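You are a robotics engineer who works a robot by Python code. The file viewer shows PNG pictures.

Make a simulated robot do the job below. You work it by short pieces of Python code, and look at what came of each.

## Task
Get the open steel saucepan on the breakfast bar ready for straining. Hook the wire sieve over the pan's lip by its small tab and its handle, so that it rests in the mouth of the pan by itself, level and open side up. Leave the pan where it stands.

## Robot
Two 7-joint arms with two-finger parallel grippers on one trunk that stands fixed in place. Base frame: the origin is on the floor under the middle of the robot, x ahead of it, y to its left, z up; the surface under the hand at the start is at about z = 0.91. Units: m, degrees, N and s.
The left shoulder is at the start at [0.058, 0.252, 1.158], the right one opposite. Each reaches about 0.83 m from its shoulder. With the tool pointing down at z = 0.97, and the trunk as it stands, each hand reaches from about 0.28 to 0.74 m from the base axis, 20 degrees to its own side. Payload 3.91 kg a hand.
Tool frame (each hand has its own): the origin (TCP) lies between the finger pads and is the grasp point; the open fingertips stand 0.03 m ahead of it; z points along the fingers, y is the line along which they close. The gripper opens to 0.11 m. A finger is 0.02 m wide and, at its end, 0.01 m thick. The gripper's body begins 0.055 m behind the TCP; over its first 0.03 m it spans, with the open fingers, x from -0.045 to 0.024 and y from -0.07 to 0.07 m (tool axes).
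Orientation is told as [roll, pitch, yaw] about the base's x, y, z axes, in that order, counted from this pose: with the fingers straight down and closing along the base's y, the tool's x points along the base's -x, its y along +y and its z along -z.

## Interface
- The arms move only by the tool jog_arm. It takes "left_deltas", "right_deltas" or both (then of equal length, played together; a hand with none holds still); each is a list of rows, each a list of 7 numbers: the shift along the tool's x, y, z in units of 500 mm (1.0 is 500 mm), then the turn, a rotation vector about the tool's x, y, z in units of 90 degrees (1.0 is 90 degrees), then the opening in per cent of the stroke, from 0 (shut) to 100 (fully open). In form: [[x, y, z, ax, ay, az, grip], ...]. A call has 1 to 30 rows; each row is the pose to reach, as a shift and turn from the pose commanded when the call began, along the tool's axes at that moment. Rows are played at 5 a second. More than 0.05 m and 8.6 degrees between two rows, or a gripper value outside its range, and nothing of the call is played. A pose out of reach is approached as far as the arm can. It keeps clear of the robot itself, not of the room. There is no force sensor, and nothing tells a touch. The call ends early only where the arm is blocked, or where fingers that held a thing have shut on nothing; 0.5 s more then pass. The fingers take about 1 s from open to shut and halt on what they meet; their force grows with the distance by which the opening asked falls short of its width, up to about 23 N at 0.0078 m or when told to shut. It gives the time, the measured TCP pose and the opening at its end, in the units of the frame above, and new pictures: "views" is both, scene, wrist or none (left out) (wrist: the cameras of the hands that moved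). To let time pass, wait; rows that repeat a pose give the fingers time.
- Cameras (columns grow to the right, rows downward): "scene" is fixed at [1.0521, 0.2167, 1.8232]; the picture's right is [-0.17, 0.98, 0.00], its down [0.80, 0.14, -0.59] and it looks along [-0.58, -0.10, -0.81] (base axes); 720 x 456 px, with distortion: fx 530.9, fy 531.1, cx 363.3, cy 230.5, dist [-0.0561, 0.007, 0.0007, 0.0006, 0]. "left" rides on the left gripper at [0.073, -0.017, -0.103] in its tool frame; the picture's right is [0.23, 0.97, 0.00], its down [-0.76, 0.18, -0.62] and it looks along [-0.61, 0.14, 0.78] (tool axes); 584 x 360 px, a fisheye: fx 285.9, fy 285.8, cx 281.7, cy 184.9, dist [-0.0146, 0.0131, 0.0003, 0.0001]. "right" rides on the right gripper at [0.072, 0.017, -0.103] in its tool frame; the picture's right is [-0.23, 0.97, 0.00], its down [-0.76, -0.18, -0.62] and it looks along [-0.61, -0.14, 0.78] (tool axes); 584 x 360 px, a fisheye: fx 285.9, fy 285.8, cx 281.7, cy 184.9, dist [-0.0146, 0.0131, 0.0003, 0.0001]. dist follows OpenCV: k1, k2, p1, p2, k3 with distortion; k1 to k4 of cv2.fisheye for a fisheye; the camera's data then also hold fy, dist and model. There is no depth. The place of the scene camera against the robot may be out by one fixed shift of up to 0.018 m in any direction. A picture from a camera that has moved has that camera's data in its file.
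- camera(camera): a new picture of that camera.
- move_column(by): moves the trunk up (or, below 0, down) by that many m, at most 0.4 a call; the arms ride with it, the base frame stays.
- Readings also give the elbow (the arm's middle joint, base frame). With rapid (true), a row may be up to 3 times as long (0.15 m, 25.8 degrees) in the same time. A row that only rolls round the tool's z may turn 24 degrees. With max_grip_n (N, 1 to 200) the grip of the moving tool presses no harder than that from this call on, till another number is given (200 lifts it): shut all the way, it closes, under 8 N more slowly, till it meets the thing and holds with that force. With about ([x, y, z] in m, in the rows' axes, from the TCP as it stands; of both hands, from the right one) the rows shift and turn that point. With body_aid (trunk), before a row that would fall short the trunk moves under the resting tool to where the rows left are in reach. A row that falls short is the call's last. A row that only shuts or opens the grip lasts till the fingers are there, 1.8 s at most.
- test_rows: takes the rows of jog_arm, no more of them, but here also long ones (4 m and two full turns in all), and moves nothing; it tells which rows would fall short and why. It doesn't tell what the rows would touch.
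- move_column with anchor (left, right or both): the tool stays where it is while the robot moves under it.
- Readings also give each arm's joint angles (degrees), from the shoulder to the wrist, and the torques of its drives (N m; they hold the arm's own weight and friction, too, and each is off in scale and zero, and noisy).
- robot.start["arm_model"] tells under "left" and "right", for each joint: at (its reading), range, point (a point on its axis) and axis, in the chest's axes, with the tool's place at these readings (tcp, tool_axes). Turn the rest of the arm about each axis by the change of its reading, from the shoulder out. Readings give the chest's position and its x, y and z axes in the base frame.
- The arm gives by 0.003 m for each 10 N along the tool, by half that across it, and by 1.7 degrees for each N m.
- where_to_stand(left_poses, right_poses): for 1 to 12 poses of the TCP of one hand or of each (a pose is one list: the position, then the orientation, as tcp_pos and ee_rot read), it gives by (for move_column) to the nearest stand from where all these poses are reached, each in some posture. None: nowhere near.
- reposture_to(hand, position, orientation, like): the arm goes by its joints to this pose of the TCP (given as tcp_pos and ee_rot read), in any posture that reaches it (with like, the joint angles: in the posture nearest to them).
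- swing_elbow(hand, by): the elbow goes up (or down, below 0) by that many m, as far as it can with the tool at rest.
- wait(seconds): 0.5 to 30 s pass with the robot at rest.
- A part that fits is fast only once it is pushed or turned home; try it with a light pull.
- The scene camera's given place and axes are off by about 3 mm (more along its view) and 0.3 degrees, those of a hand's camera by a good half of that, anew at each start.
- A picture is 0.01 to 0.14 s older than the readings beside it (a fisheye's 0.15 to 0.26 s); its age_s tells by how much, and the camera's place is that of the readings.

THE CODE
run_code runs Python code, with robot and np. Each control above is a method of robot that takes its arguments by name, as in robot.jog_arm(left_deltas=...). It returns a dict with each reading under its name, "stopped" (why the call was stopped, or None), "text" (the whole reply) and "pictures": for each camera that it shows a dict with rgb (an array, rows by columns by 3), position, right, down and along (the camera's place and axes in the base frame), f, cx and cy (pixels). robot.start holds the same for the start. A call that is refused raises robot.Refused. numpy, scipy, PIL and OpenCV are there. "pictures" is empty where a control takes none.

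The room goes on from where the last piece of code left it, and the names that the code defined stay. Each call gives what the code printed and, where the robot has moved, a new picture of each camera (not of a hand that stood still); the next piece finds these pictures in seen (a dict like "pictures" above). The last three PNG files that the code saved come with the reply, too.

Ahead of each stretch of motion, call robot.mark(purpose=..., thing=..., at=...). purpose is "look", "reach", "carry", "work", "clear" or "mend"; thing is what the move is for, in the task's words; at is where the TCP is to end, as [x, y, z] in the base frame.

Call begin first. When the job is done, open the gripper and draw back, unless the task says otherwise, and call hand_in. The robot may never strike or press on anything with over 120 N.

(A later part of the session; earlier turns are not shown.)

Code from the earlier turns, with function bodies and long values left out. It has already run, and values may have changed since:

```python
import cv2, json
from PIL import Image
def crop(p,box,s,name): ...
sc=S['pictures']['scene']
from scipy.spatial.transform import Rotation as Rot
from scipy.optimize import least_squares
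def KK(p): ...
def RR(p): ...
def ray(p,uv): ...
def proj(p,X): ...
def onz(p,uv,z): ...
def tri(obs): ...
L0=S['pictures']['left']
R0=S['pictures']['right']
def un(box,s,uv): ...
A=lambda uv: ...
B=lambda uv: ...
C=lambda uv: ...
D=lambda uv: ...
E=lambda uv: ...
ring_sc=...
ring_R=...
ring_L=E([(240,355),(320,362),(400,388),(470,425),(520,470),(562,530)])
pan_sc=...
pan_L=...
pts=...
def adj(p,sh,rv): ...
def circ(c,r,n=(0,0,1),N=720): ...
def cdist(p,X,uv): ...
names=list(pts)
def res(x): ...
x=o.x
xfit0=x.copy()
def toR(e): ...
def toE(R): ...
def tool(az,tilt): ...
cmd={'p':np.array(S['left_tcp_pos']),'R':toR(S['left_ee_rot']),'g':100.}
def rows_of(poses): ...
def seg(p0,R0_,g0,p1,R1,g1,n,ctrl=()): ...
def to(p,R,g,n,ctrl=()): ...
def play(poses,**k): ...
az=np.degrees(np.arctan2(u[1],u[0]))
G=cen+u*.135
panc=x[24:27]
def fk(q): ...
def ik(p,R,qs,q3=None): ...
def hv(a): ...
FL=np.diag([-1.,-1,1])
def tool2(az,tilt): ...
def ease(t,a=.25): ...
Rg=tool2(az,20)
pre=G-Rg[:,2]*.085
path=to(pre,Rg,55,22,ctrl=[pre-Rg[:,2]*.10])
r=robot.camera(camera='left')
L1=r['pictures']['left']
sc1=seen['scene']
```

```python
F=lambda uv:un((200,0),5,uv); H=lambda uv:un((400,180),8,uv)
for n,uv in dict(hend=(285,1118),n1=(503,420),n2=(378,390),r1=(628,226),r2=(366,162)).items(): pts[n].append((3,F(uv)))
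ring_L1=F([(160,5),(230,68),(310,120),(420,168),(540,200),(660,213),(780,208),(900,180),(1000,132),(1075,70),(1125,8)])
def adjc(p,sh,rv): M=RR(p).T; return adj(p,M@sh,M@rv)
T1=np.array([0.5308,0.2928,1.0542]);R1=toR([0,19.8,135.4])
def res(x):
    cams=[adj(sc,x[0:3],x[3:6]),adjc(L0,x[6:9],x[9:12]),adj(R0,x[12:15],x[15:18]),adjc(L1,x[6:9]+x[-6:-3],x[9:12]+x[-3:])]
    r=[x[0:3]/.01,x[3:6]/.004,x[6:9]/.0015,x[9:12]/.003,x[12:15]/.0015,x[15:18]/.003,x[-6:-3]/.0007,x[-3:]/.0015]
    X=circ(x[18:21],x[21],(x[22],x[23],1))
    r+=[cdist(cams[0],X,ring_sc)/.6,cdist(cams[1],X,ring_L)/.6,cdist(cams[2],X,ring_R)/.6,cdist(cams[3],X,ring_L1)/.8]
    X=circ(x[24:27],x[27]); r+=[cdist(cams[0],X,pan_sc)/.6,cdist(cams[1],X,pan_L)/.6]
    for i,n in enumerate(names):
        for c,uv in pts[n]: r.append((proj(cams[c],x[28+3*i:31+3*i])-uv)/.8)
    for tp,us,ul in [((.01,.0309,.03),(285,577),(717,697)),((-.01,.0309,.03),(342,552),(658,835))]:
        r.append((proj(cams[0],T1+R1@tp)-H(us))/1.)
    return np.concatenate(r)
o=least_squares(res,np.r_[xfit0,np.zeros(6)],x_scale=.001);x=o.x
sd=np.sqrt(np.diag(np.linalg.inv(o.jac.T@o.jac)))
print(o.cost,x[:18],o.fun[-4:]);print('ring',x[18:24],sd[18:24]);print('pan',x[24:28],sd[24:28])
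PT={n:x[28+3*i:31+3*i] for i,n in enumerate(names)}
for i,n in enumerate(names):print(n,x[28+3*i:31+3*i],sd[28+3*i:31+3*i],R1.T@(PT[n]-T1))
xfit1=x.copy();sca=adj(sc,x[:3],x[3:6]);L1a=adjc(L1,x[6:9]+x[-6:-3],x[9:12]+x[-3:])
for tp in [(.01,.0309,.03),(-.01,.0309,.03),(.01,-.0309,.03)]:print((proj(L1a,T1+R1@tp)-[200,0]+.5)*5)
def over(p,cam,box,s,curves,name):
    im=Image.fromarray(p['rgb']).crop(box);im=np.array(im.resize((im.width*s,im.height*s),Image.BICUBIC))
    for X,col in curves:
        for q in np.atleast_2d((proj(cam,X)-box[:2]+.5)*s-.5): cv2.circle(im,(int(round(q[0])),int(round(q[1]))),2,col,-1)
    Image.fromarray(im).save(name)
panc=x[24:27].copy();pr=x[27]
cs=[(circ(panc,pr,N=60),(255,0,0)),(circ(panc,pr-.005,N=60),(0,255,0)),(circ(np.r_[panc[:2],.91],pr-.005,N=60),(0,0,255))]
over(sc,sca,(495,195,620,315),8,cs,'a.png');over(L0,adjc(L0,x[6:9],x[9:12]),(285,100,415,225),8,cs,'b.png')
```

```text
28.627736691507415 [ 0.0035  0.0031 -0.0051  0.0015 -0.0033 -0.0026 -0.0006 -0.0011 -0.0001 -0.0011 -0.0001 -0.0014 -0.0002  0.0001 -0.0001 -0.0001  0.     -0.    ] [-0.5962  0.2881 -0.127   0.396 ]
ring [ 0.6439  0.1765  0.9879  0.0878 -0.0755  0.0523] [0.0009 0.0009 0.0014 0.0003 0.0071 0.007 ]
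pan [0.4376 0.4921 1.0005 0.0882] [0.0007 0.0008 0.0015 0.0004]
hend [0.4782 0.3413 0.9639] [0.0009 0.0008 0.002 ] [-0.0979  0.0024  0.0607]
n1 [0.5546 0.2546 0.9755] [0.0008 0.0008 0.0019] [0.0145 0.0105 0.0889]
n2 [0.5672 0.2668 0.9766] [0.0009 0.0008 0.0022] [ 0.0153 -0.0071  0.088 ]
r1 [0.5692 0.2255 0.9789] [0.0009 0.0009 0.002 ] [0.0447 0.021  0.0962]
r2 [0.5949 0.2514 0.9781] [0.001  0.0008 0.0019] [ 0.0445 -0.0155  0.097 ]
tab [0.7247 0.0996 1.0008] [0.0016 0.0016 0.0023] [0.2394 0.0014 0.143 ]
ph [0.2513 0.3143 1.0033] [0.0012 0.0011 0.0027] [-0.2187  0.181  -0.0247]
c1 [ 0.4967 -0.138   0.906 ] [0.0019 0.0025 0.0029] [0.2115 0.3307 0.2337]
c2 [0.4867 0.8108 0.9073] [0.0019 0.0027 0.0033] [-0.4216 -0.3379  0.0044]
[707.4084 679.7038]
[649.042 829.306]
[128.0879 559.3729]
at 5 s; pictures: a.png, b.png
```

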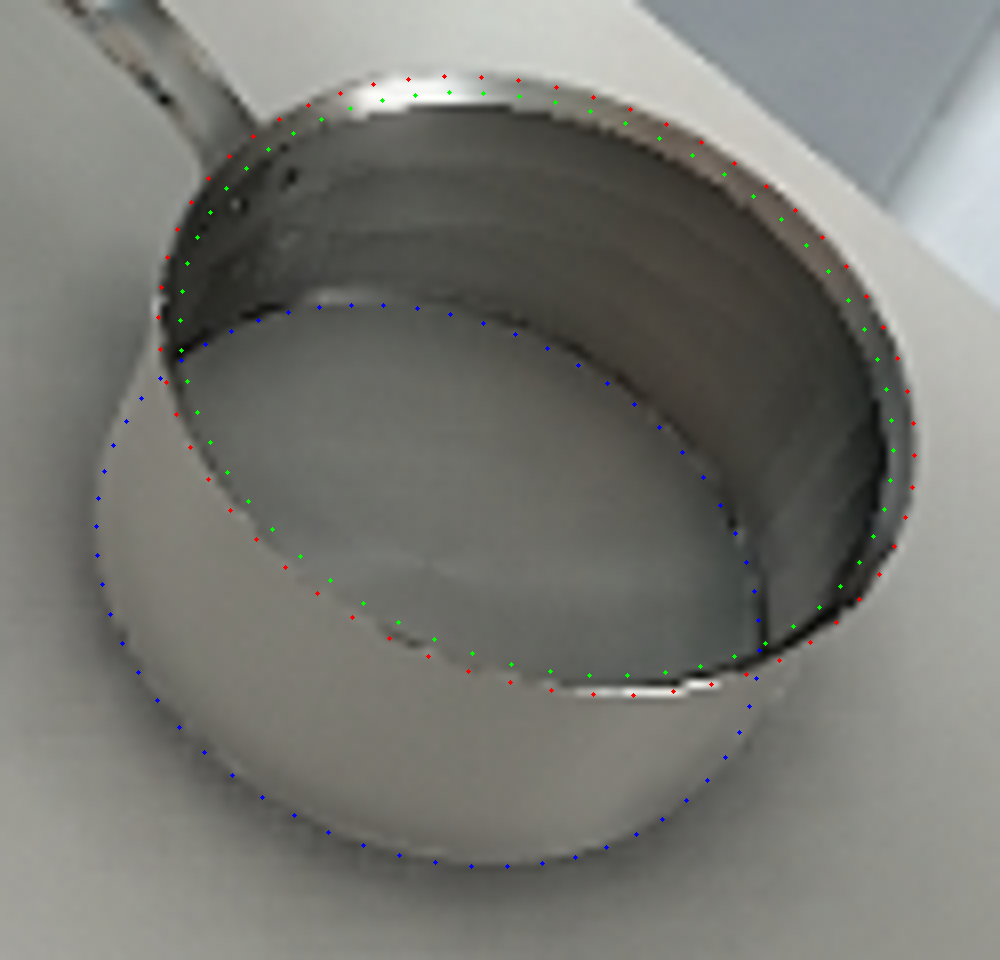

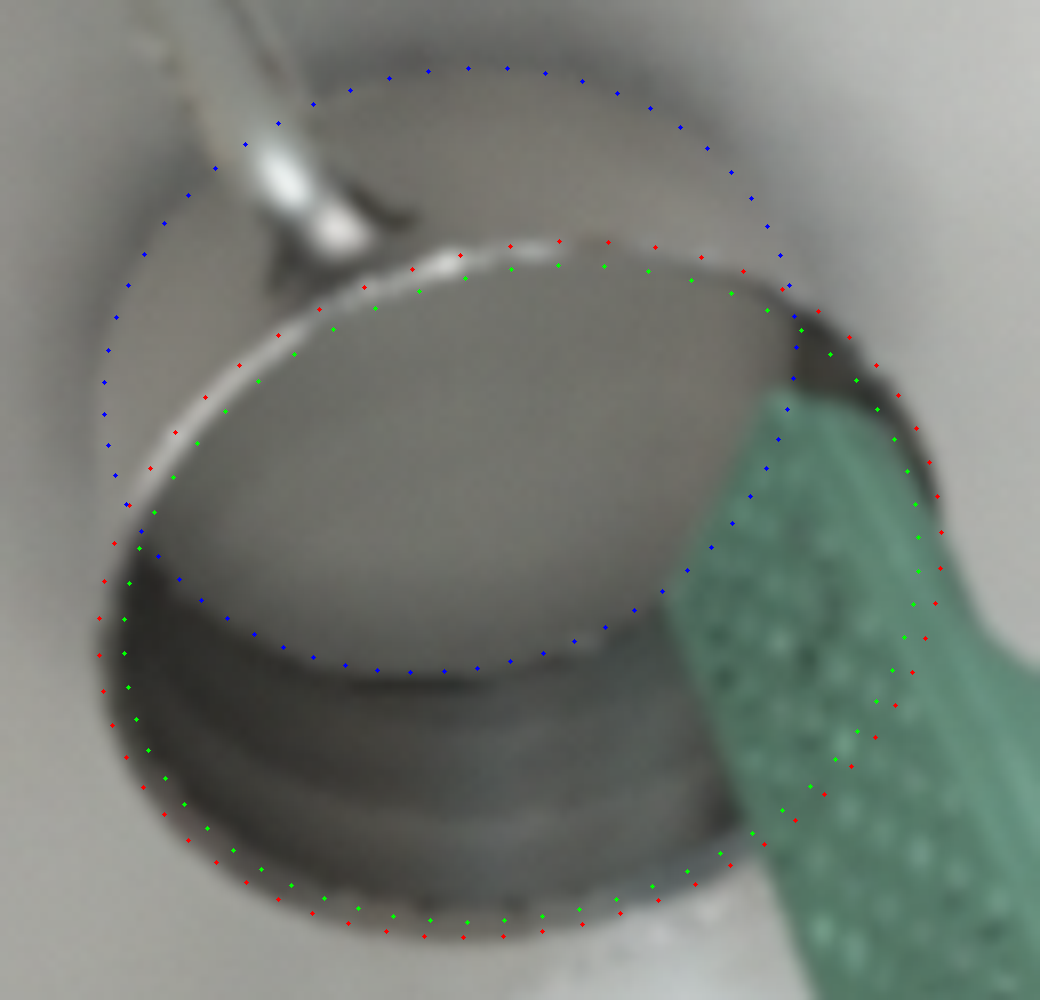

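```python
cen=x[18:21].copy();nrm=np.array([x[22],x[23],1]);nrm/=np.linalg.norm(nrm);rr=x[21]
nk=(PT['n1']+PT['n2'])/2;u=PT['hend']-nk;u/=np.linalg.norm(u)
G=nk+u*.015;off=np.array([.0012,0,.0004]);print(G,np.linalg.norm(G-cen))
robot.mark(purpose="reach",thing="the wire sieve's handle",at=G.tolist())
p=to(G-off,Rg,36,7)
r=play(p+[(G-off,Rg,22),(G-off,Rg,0)])
```

```text
[0.5502 0.2711 0.9745] 0.1337877375455828
clock: 7.7
left_tcp_pos: [0.5491, 0.271, 0.974]
left_ee_rot: [0.0, 20.1, 135.2]
left_gripper_width: 0.0254
left_joint angles: [-27.3, 136.8, 34.5, 102.1, -63.1, 40.3, -7.7]
left_joint torques: [11.97, 2.66, 6.03, -4.3, 0.01, -0.27, 0.09]
left_elbow: [0.2735, 0.4687, 1.2953]
right_tcp_pos: [0.4205, -0.3456, 1.2503]
right_ee_rot: [0.0, 0.1, 0.0]
right_gripper_width: 0.1102
right_joint angles: [6.6, 132.0, 40.9, 97.1, 131.8, -98.4, 32.2]
right_joint torques: [12.37, 7.33, 6.33, -5.23, -0.18, 0.13, -0.02]
right_elbow: [0.152, -0.4842, 1.3731]
left joints allow a turn about the tool's z of: [170.0, -190.0]
trunk travel left (down, up): [-0.42, 0.095]
chest position: [0.0408, -0.001, 1.1656]
chest axes: [[0.9083, 0.0, -0.4184], [0.0, 1.0, 0.0], [0.4184, 0.0, 0.9083]]
at 8 s; pictures: scene, left
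```

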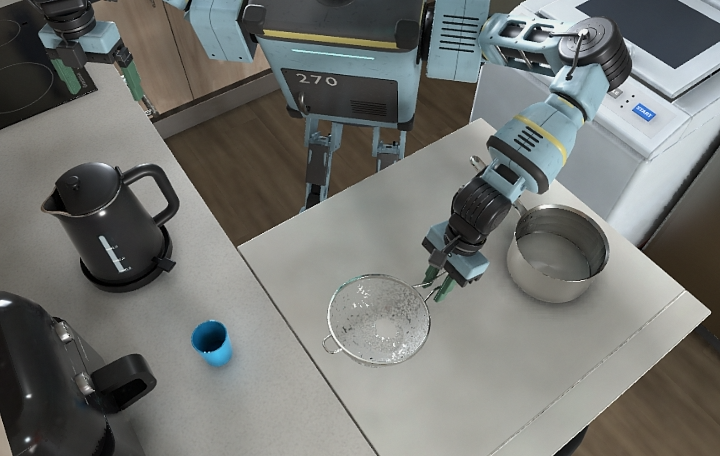

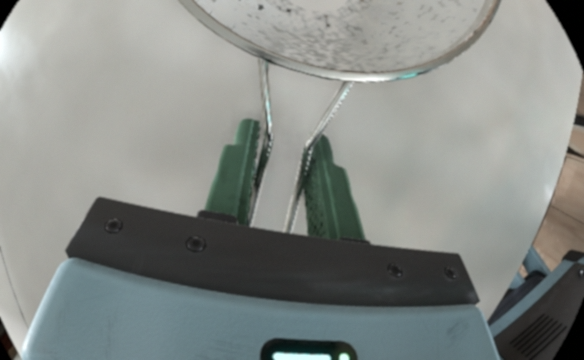

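```python
L2=robot.camera(camera='left')['pictures']['left'];R2p=robot.camera(camera='right')['pictures']['right'];sc2=seen['scene']
T2=np.array(r['left_tcp_pos']);R2=toR(r['left_ee_rot'])
crop(L2,(190,40,390,240),5,'a.png')
L2a=adjc(L2,x[6:9],x[9:12])
over(L2,L2a,(160,0,520,240),3,[(circ(cen,rr,nrm,90),(255,0,0)),(np.array([PT[n] for n in names[:5]]),(0,0,255))],'b.png')
Ra=adj(R0,x[12:15],x[15:18])
over(R2p,Ra,(504,80,584,190),9,[(circ(cen,rr,nrm,60),(255,0,0))]+[(circ(cen-nrm*d,.086*np.sqrt(1-(d/.082)**2),nrm,60),(0,0,255)) for d in (.02,.04,.06,.075)],'c.png')
```

```text
at 8 s; pictures: a.png, b.png, c.png
```

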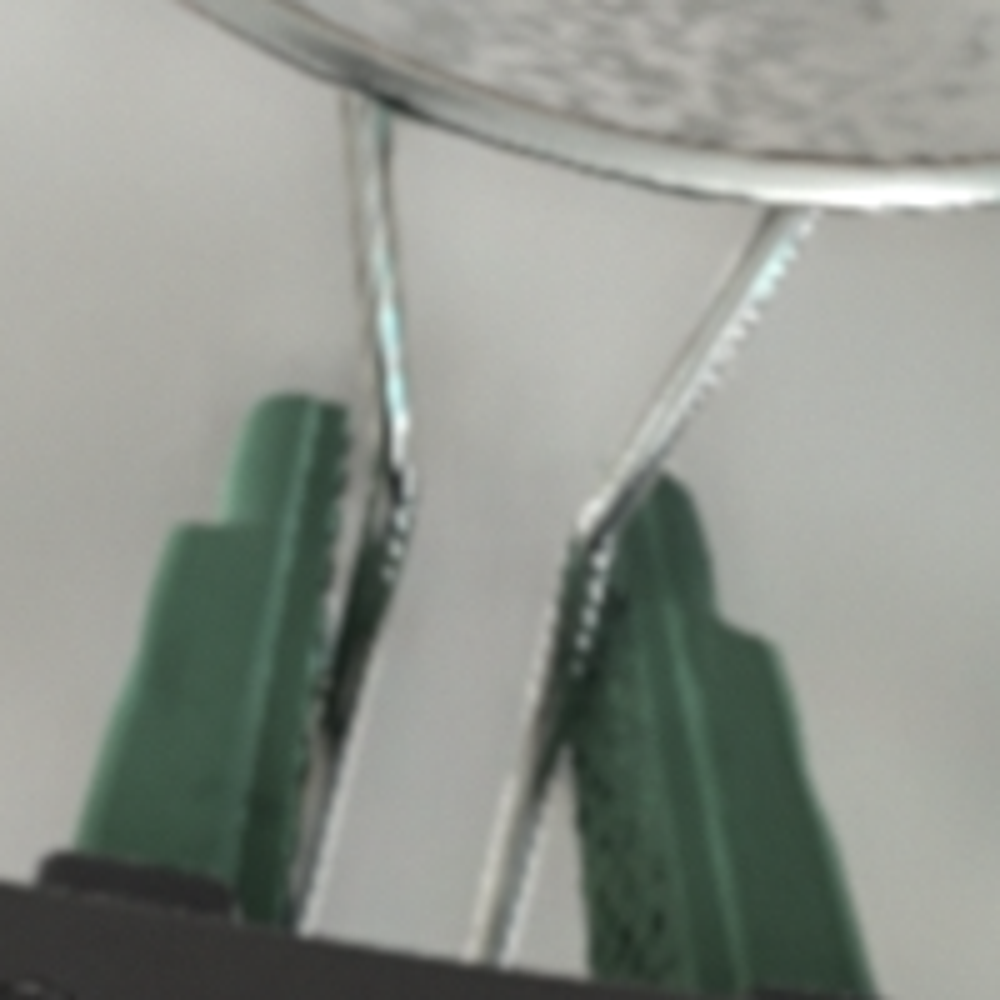

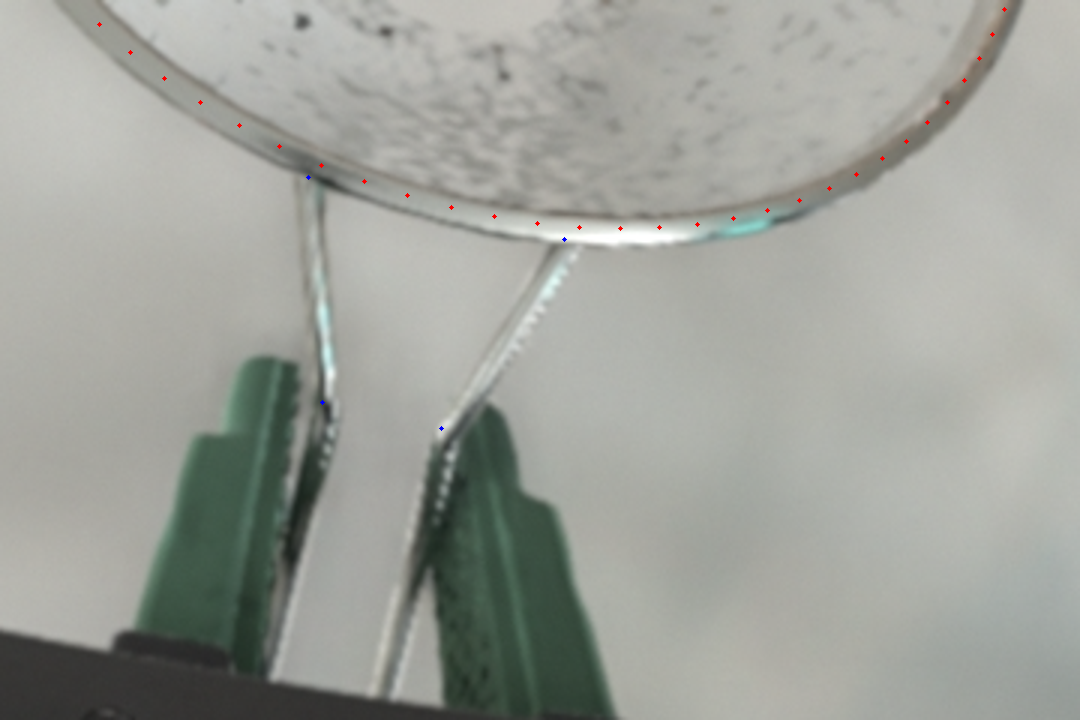

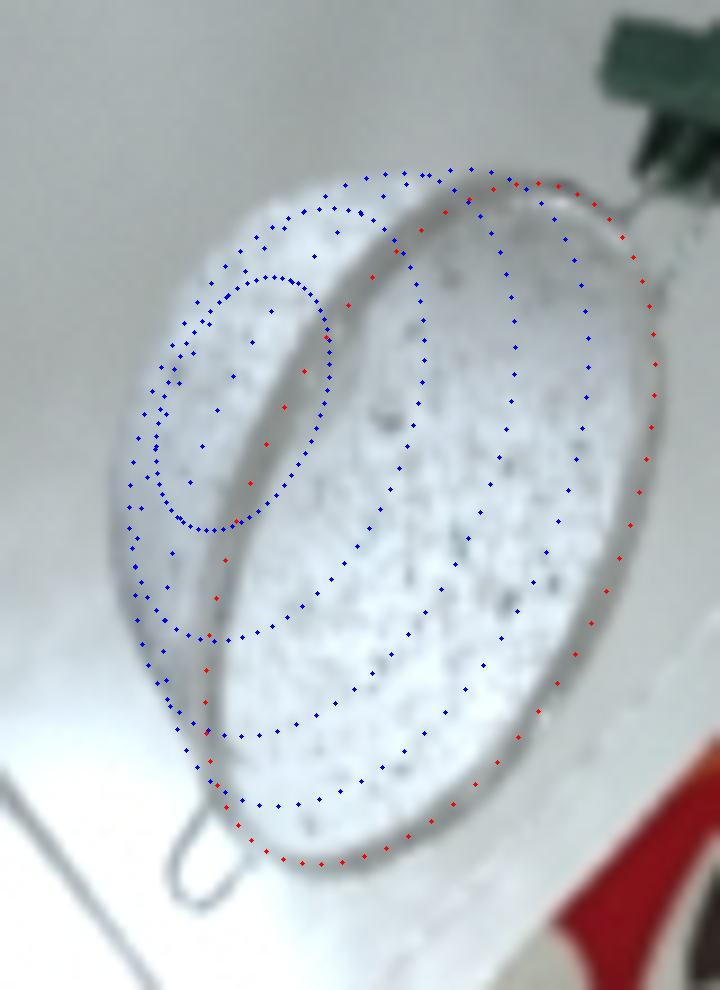

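```python
cT=R2.T@(cen-T2)
ax=PT['hend']-PT['tab'];ax/=np.linalg.norm(ax)
print('slopes',np.degrees(np.arcsin(ax[2])),np.degrees(np.arccos(nrm[2])))
n2=nrm-ax*(ax@nrm)*.5;n2/=np.linalg.norm(n2)
nT=R2.T@n2;print(cT,nT,np.degrees(np.arctan2(nT[0],-nT[2])),np.degrees(np.arcsin(nT[1])))
PTT={n:R2.T@(PT[n]-T2) for n in names[:6]}
d=np.r_[(panc-cen)[:2],0];d/=np.linalg.norm(d)
Rl=tool2(137,14.3);Pl=G+d*.04;Pl[2]=1.115
Pf=panc+hv(155)*.135+[0,0,.005]
robot.mark(purpose="carry",thing="the wire sieve, to the mouth of the saucepan",at=Pf.tolist())
r=play(to(Pl,Rl,0,10,ctrl=[cmd['p']+[0,0,.11]]))
```

```text
slopes -6.09588668259249 5.248482476513878
[0.1305 0.0003 0.033 ] [ 0.2499  0.0161 -0.9681] 14.471154991095782 0.9223609142946
clock: 10.0
left_tcp_pos: [0.5279, 0.3044, 1.1147]
left_ee_rot: [0.2, 14.4, 137.0]
left_gripper_width: 0.0257
left_joint angles: [-11.1, 134.7, 36.7, 97.8, -52.7, 64.4, -12.5]
left_joint torques: [11.22, 4.38, 7.02, -6.36, -0.03, -0.4, 0.09]
left_elbow: [0.2268, 0.4757, 1.3411]
right_tcp_pos: [0.4207, -0.3455, 1.2503]
right_ee_rot: [0.0, 0.1, 0.0]
right_gripper_width: 0.1102
right_joint angles: [6.6, 132.0, 40.9, 97.1, 131.8, -98.4, 32.2]
right_joint torques: [12.62, 7.33, 6.12, -5.29, -0.21, 0.1, -0.03]
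right_elbow: [0.152, -0.4842, 1.3731]
left joints allow a turn about the tool's z of: [170.0, -190.0]
trunk travel left (down, up): [-0.42, 0.095]
chest position: [0.041, -0.0009, 1.1656]
chest axes: [[0.9082, 0.0, -0.4185], [0.0, 1.0, -0.0001], [0.4185, 0.0001, 0.9082]]
at 10 s; pictures: scene, left
```

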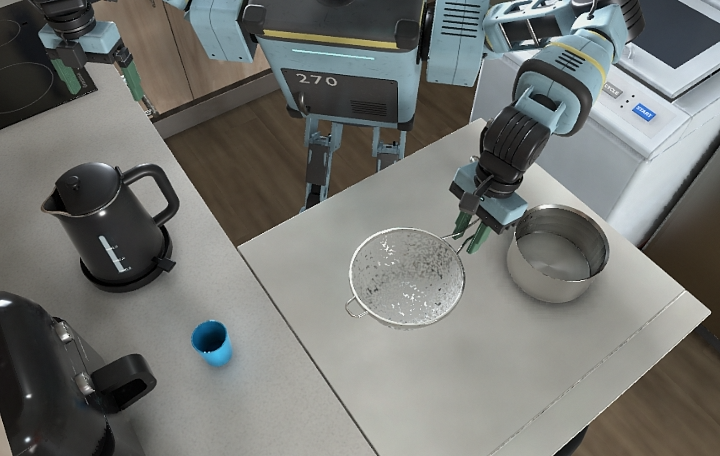

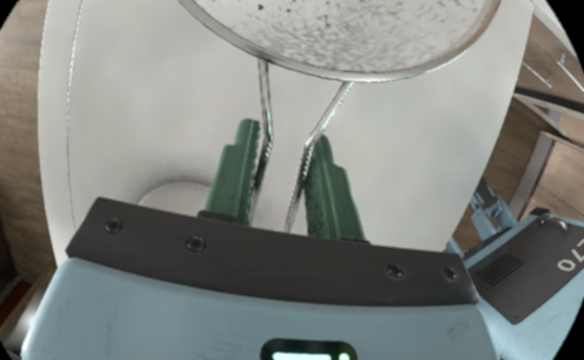

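```python
def held(r,tag=None):
    T=np.array(r['left_tcp_pos']);R=toR(r['left_ee_rot'])
    c=T+R@cT;n=R@nT;print('ring',c,'normal',n,'vs pan',c-panc)
    return [(circ(c,rr,n,60),(255,0,0)),(np.array([T+R@v for v in PTT.values()]),(0,0,255))]
cs=held(r);sc3=seen['scene'];L3=seen['left'];R3p=robot.camera(camera='right')['pictures']['right']
over(sc3,sca,(335,205,505,340),6,cs,'a.png')
over(L3,adjc(L3,x[6:9],x[9:12]),(160,0,520,240),3,cs,'b.png')
over(R3p,Ra,(494,110,584,240),8,cs,'c.png')
```

```text
ring [0.626  0.2123 1.1152] normal [-0.0078 -0.0101  0.9999] vs pan [ 0.1884 -0.2797  0.1147]
at 10 s; pictures: a.png, b.png, c.png
```

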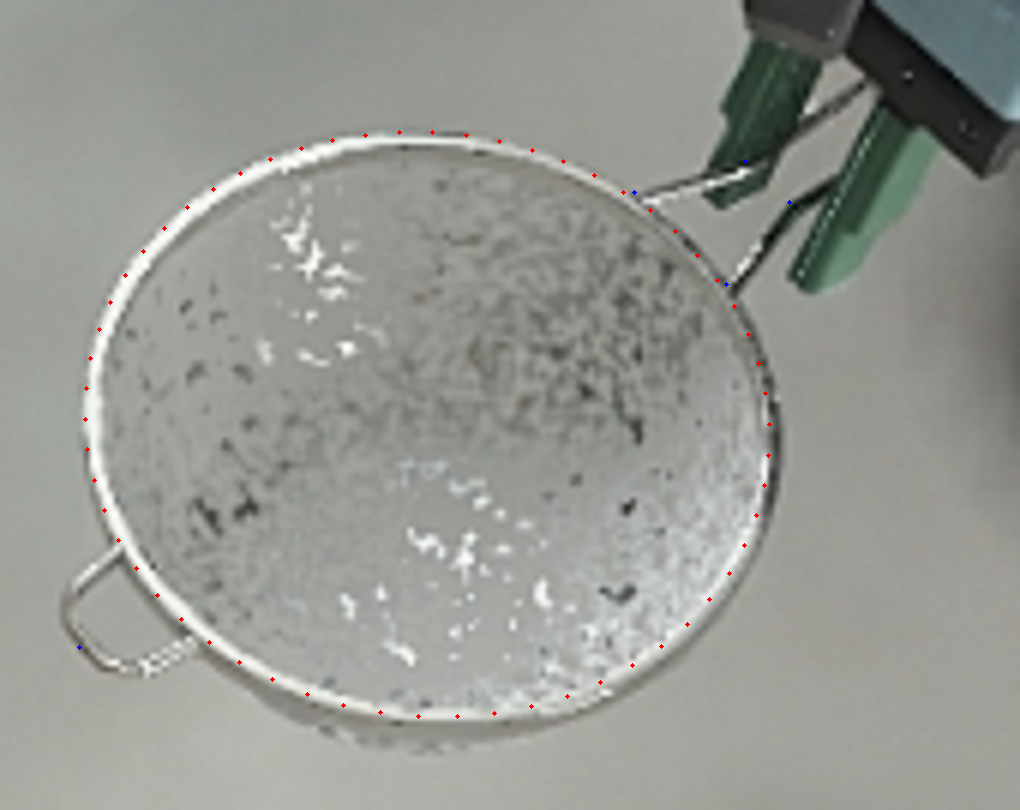

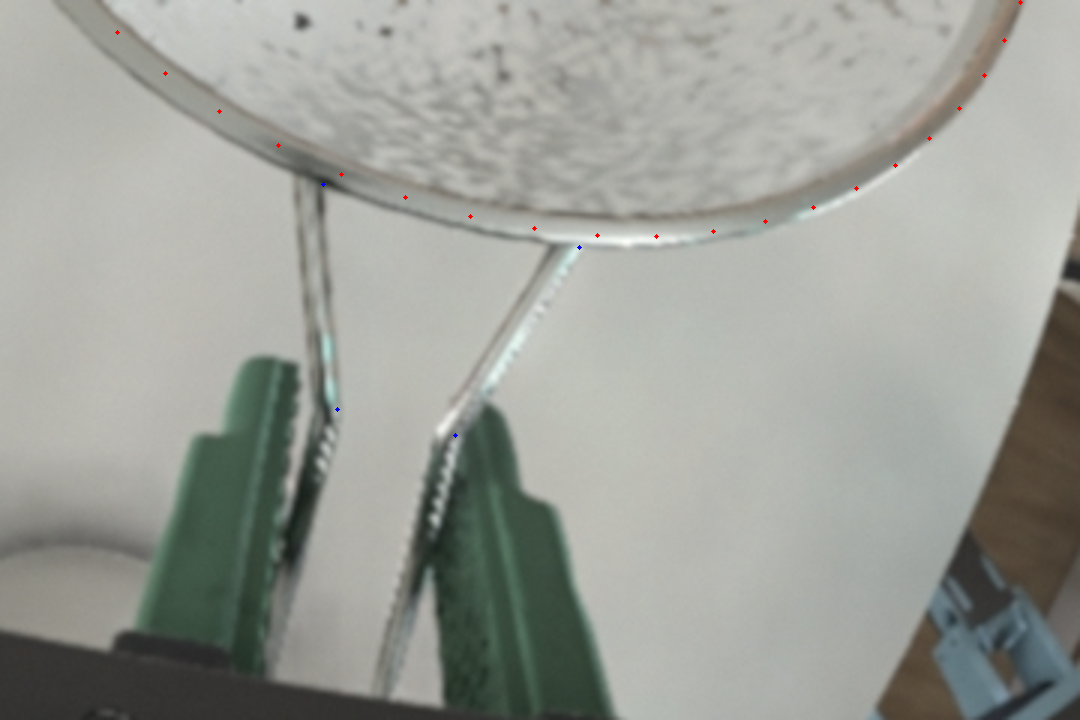

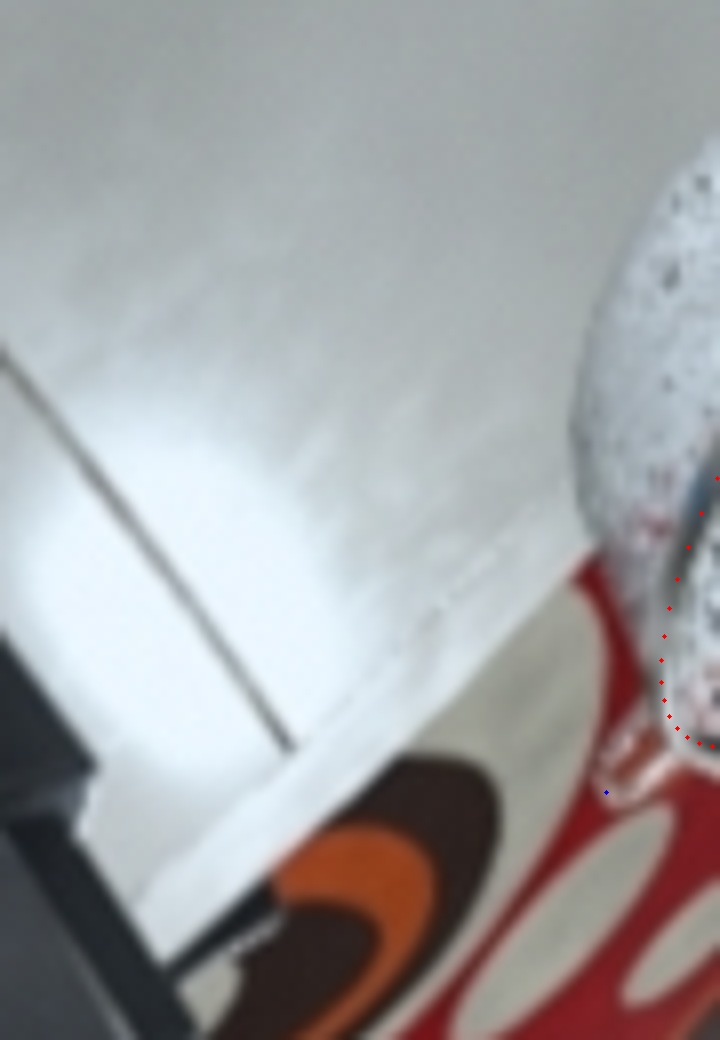

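```python
cT=cT+np.array([.0003,-.001,0])
Rp=tool2(155,14.4)
Ph=panc+[0,0,.045]-Rp@cT;top=Ph.copy();top[2]=1.125
path=to(Ph,Rp,0,24,ctrl=[(cmd['p']+top)/2+[0,0,.005],top+[0,0,.005],top])
# even out the speed along the curve
def bez(P,s):
    P=[np.array(a) for a in P]
    while len(P)>1:P=[a+(b-a)*s for a,b in zip(P[:-1],P[1:])]
    return P[0]
ss=np.linspace(0,1,400);CPs=[cmd['p'],(cmd['p']+top)/2+[0,0,.005],top+[0,0,.005],top,Ph]
Q=np.array([bez(CPs,s) for s in ss]);al=np.r_[0,np.cumsum(np.linalg.norm(np.diff(Q,axis=0),axis=1))];al/=al[-1]
rv=Rot.from_matrix(cmd['R'].T@Rp).as_rotvec();N=18
path=[(bez(CPs,np.interp(ease(i/N,.4),al,ss)),cmd['R']@Rot.from_rotvec(rv*ease(min(1,i/(N-3)),.4)).as_matrix(),0) for i in range(1,N+1)]
lip=circ(panc,pr-.003,N=120);hd=np.linspace(panc,PT['ph'],30)[10:]+[0,0,.012]
cl=[min(np.linalg.norm(np.r_[lip,hd]-(p+R@cT),axis=1))-.088 for p,R,g in path];print(np.round(cl,3))
t=robot.test_rows(left_deltas=rows_of(path+[(Ph-[0,0,.045],Rp,0)]))['text'];print(t)
if min(cl)>.005 and 'every row' in t: r=play(path)
```

```text
[0.187 0.18  0.169 0.154 0.135 0.113 0.089 0.065 0.047 0.037 0.035 0.039 0.038 0.025 0.016 0.01  0.007 0.006]
every row is in reach
clock: 14.2
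left_tcp_pos: [0.316, 0.548, 1.0445]
left_ee_rot: [0.0, 14.1, 155.0]
left_gripper_width: 0.0257
left_joint angles: [-17.9, 68.8, 69.8, 116.5, -89.1, 105.4, -16.0]
left_joint torques: [2.86, 7.97, 6.99, 0.91, 0.0, -0.46, 0.06]
left_elbow: [0.0039, 0.5726, 1.0844]
right_tcp_pos: [0.4209, -0.3443, 1.251]
right_ee_rot: [0.0, 0.0, 0.0]
right_gripper_width: 0.1102
right_joint angles: [6.6, 132.0, 40.9, 97.1, 131.8, -98.4, 32.2]
right_joint torques: [11.65, 7.16, 6.04, -4.95, -0.29, 0.25, -0.01]
right_elbow: [0.153, -0.4846, 1.378]
left joints allow a turn about the tool's z of: [150.0, -180.0]
trunk travel left (down, up): [-0.42, 0.095]
chest position: [0.0398, -0.0, 1.1662]
chest axes: [[0.9085, 0.0, -0.4179], [0.0, 1.0, 0.0], [0.4179, 0.0, 0.9085]]
at 14 s; pictures: scene, left
```

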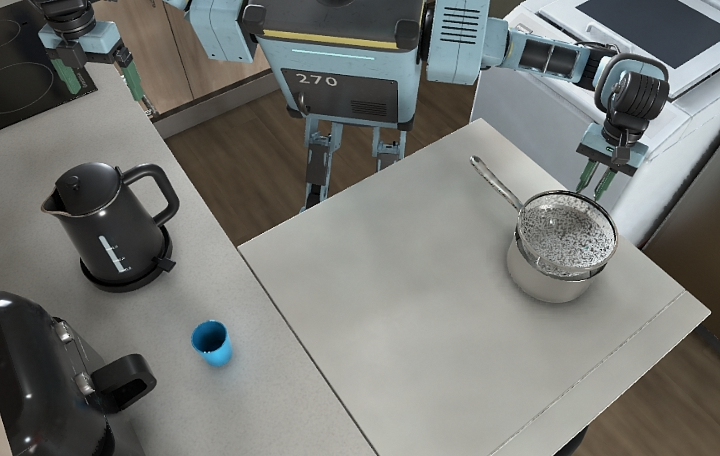

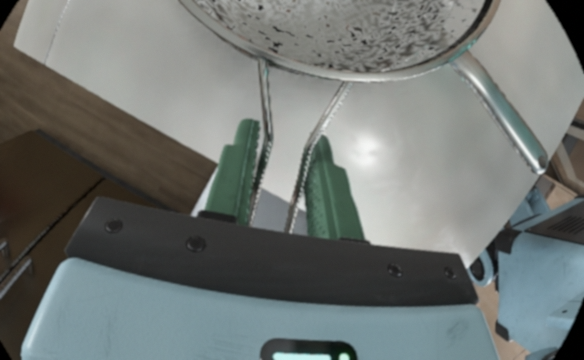

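```python
r4=r;cs=held(r)+[(circ(panc,pr,N=60),(0,255,0)),(PT['ph'],(0,255,255))];sc4=seen['scene'];L4=robot.camera(camera='left')['pictures']['left']
over(sc4,sca,(495,170,635,310),7,cs,'a.png')
over(L4,adjc(L4,x[6:9],x[9:12]),(160,0,560,200),3,cs,'b.png')
crop(L4,(160,0,520,110),4,'c.png')
```

```text
ring [0.4385 0.4917 1.0444] normal [-0.0009 -0.0173  0.9998] vs pan [ 0.0009 -0.0004  0.0439]
at 14 s; pictures: a.png, b.png, c.png
```

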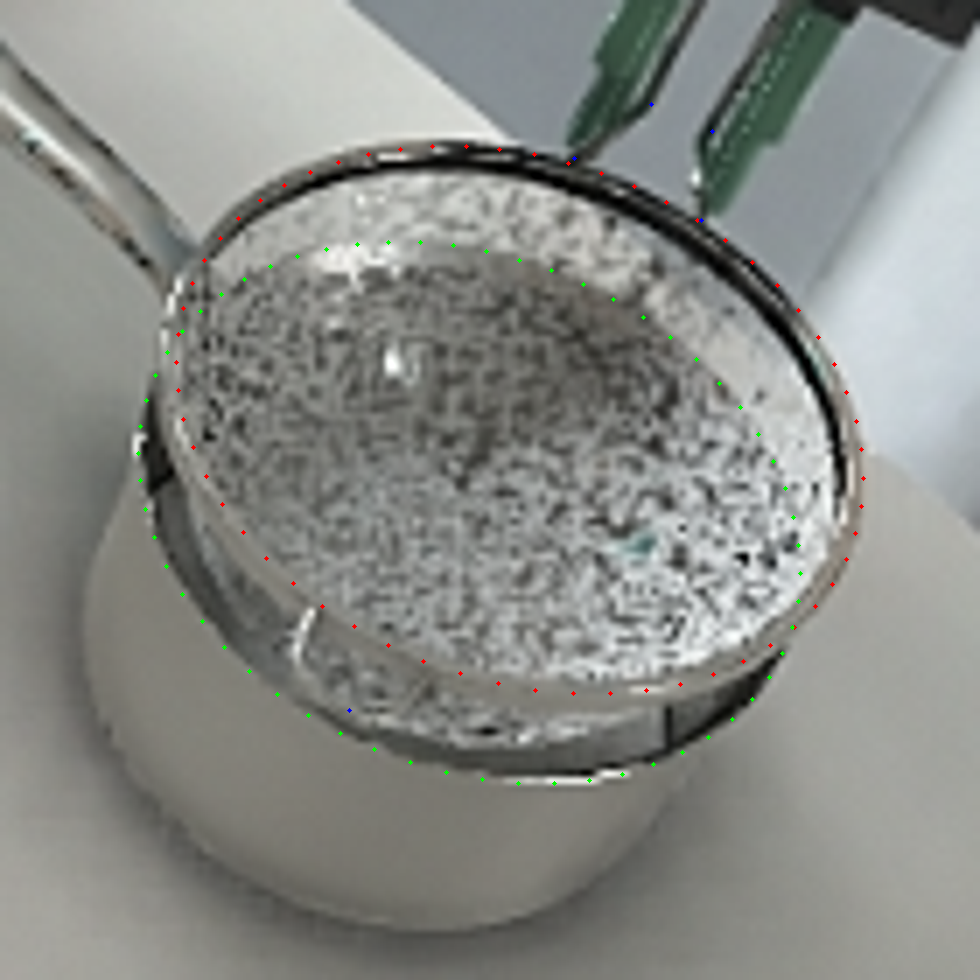

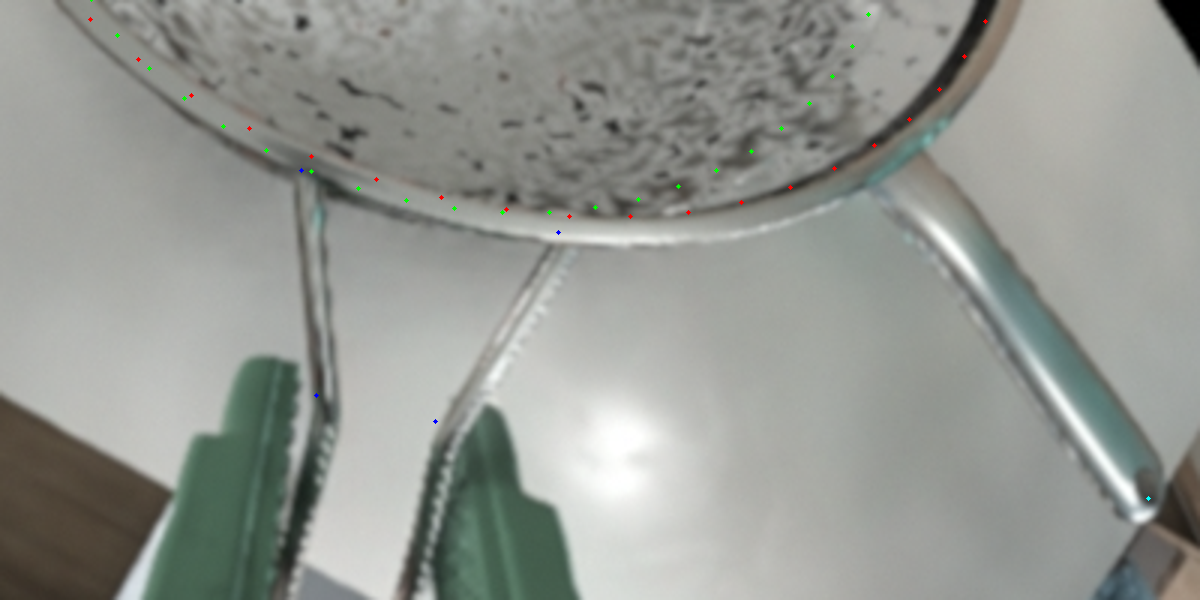

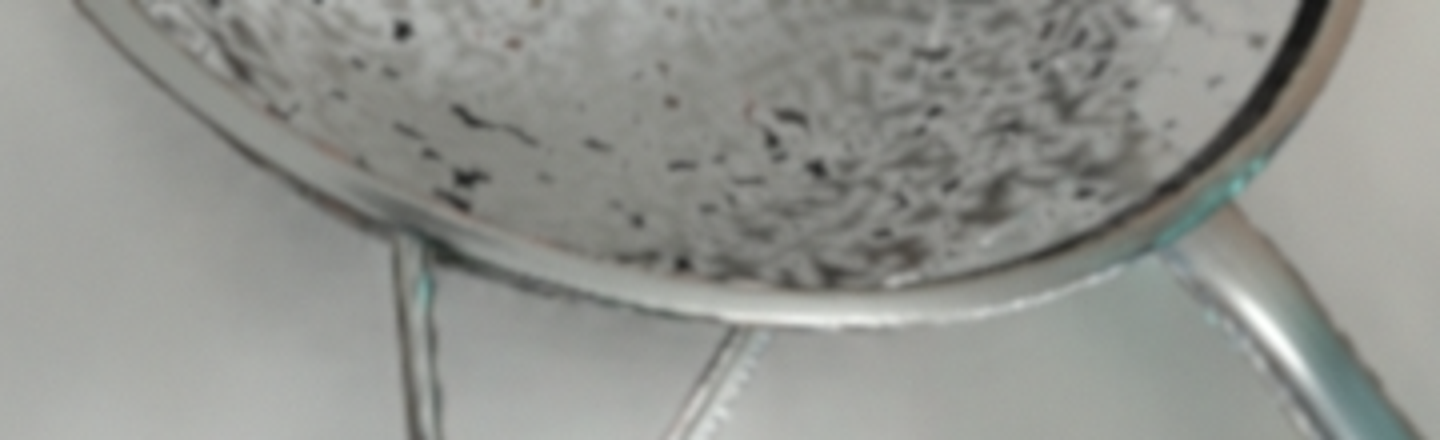

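```python
P5=cmd['p']+[-.001,.0015,-.035]
r=play(to(P5,Rp,0,8))
L5=robot.camera(camera='left')['pictures']['left'];sc5=robot.camera(camera='scene')['pictures']['scene']
cs=held(r)+[(circ(panc,pr,N=60),(0,255,0))]
over(sc5,sca,(495,170,635,310),7,cs,'a.png');crop(sc5,(495,170,635,310),7,'b.png')
def shift(a,b,box):
    g=lambda p:cv2.cvtColor(p['rgb'],cv2.COLOR_RGB2GRAY).astype(np.float32)[box[1]:box[3],box[0]:box[2]]
    try: return cv2.findTransformECC(g(a),g(b),np.eye(2,3,dtype=np.float32),cv2.MOTION_TRANSLATION)[1][:,2]
    except Exception as e: return None
print('pan handle',shift(sc,sc5,(465,150,510,200)),'ring in hand',shift(L4,L5,(320,70,375,105)))
def stack(ps,box,s,name):
    im=Image.fromarray(np.vstack([p['rgb'][box[1]:box[3],box[0]:box[2]] for p in ps]));im.resize((im.width*s,im.height*s),Image.BICUBIC).save(name)
stack([L4,L5],(160,0,520,130),4,'c.png')
```

```text
clock: 16.1
left_tcp_pos: [0.3144, 0.5493, 1.0115]
left_ee_rot: [-0.2, 15.0, 154.9]
left_gripper_width: 0.0257
left_joint angles: [-18.8, 65.4, 66.1, 117.6, -92.5, 101.0, -18.2]
left_joint torques: [1.42, 7.78, 6.01, 1.39, -0.05, 0.0, 0.08]
left_elbow: [-0.0104, 0.5666, 1.0695]
right_tcp_pos: [0.4213, -0.3448, 1.2507]
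right_ee_rot: [0.0, 0.1, 0.0]
right_gripper_width: 0.1102
right_joint angles: [6.5, 132.0, 40.9, 97.2, 131.8, -98.3, 32.2]
right_joint torques: [12.26, 7.3, 6.43, -5.47, -0.21, 0.14, -0.02]
right_elbow: [0.1538, -0.4848, 1.3777]
left joints allow a turn about the tool's z of: [150.0, -190.0]
trunk travel left (down, up): [-0.42, 0.095]
chest position: [0.0396, -0.0001, 1.1664]
chest axes: [[0.9086, 0.0, -0.4176], [0.0, 1.0, 0.0001], [0.4176, -0.0001, 0.9086]]
ring [0.4369 0.4929 1.0135] normal [-0.0166 -0.0137  0.9998] vs pan [-0.0008  0.0008  0.013 ]
pan handle [-0.0676  0.1091] ring in hand [ 0.2875 -0.1613]
at 16 s; pictures: scene, left, a.png, b.png, c.png
```

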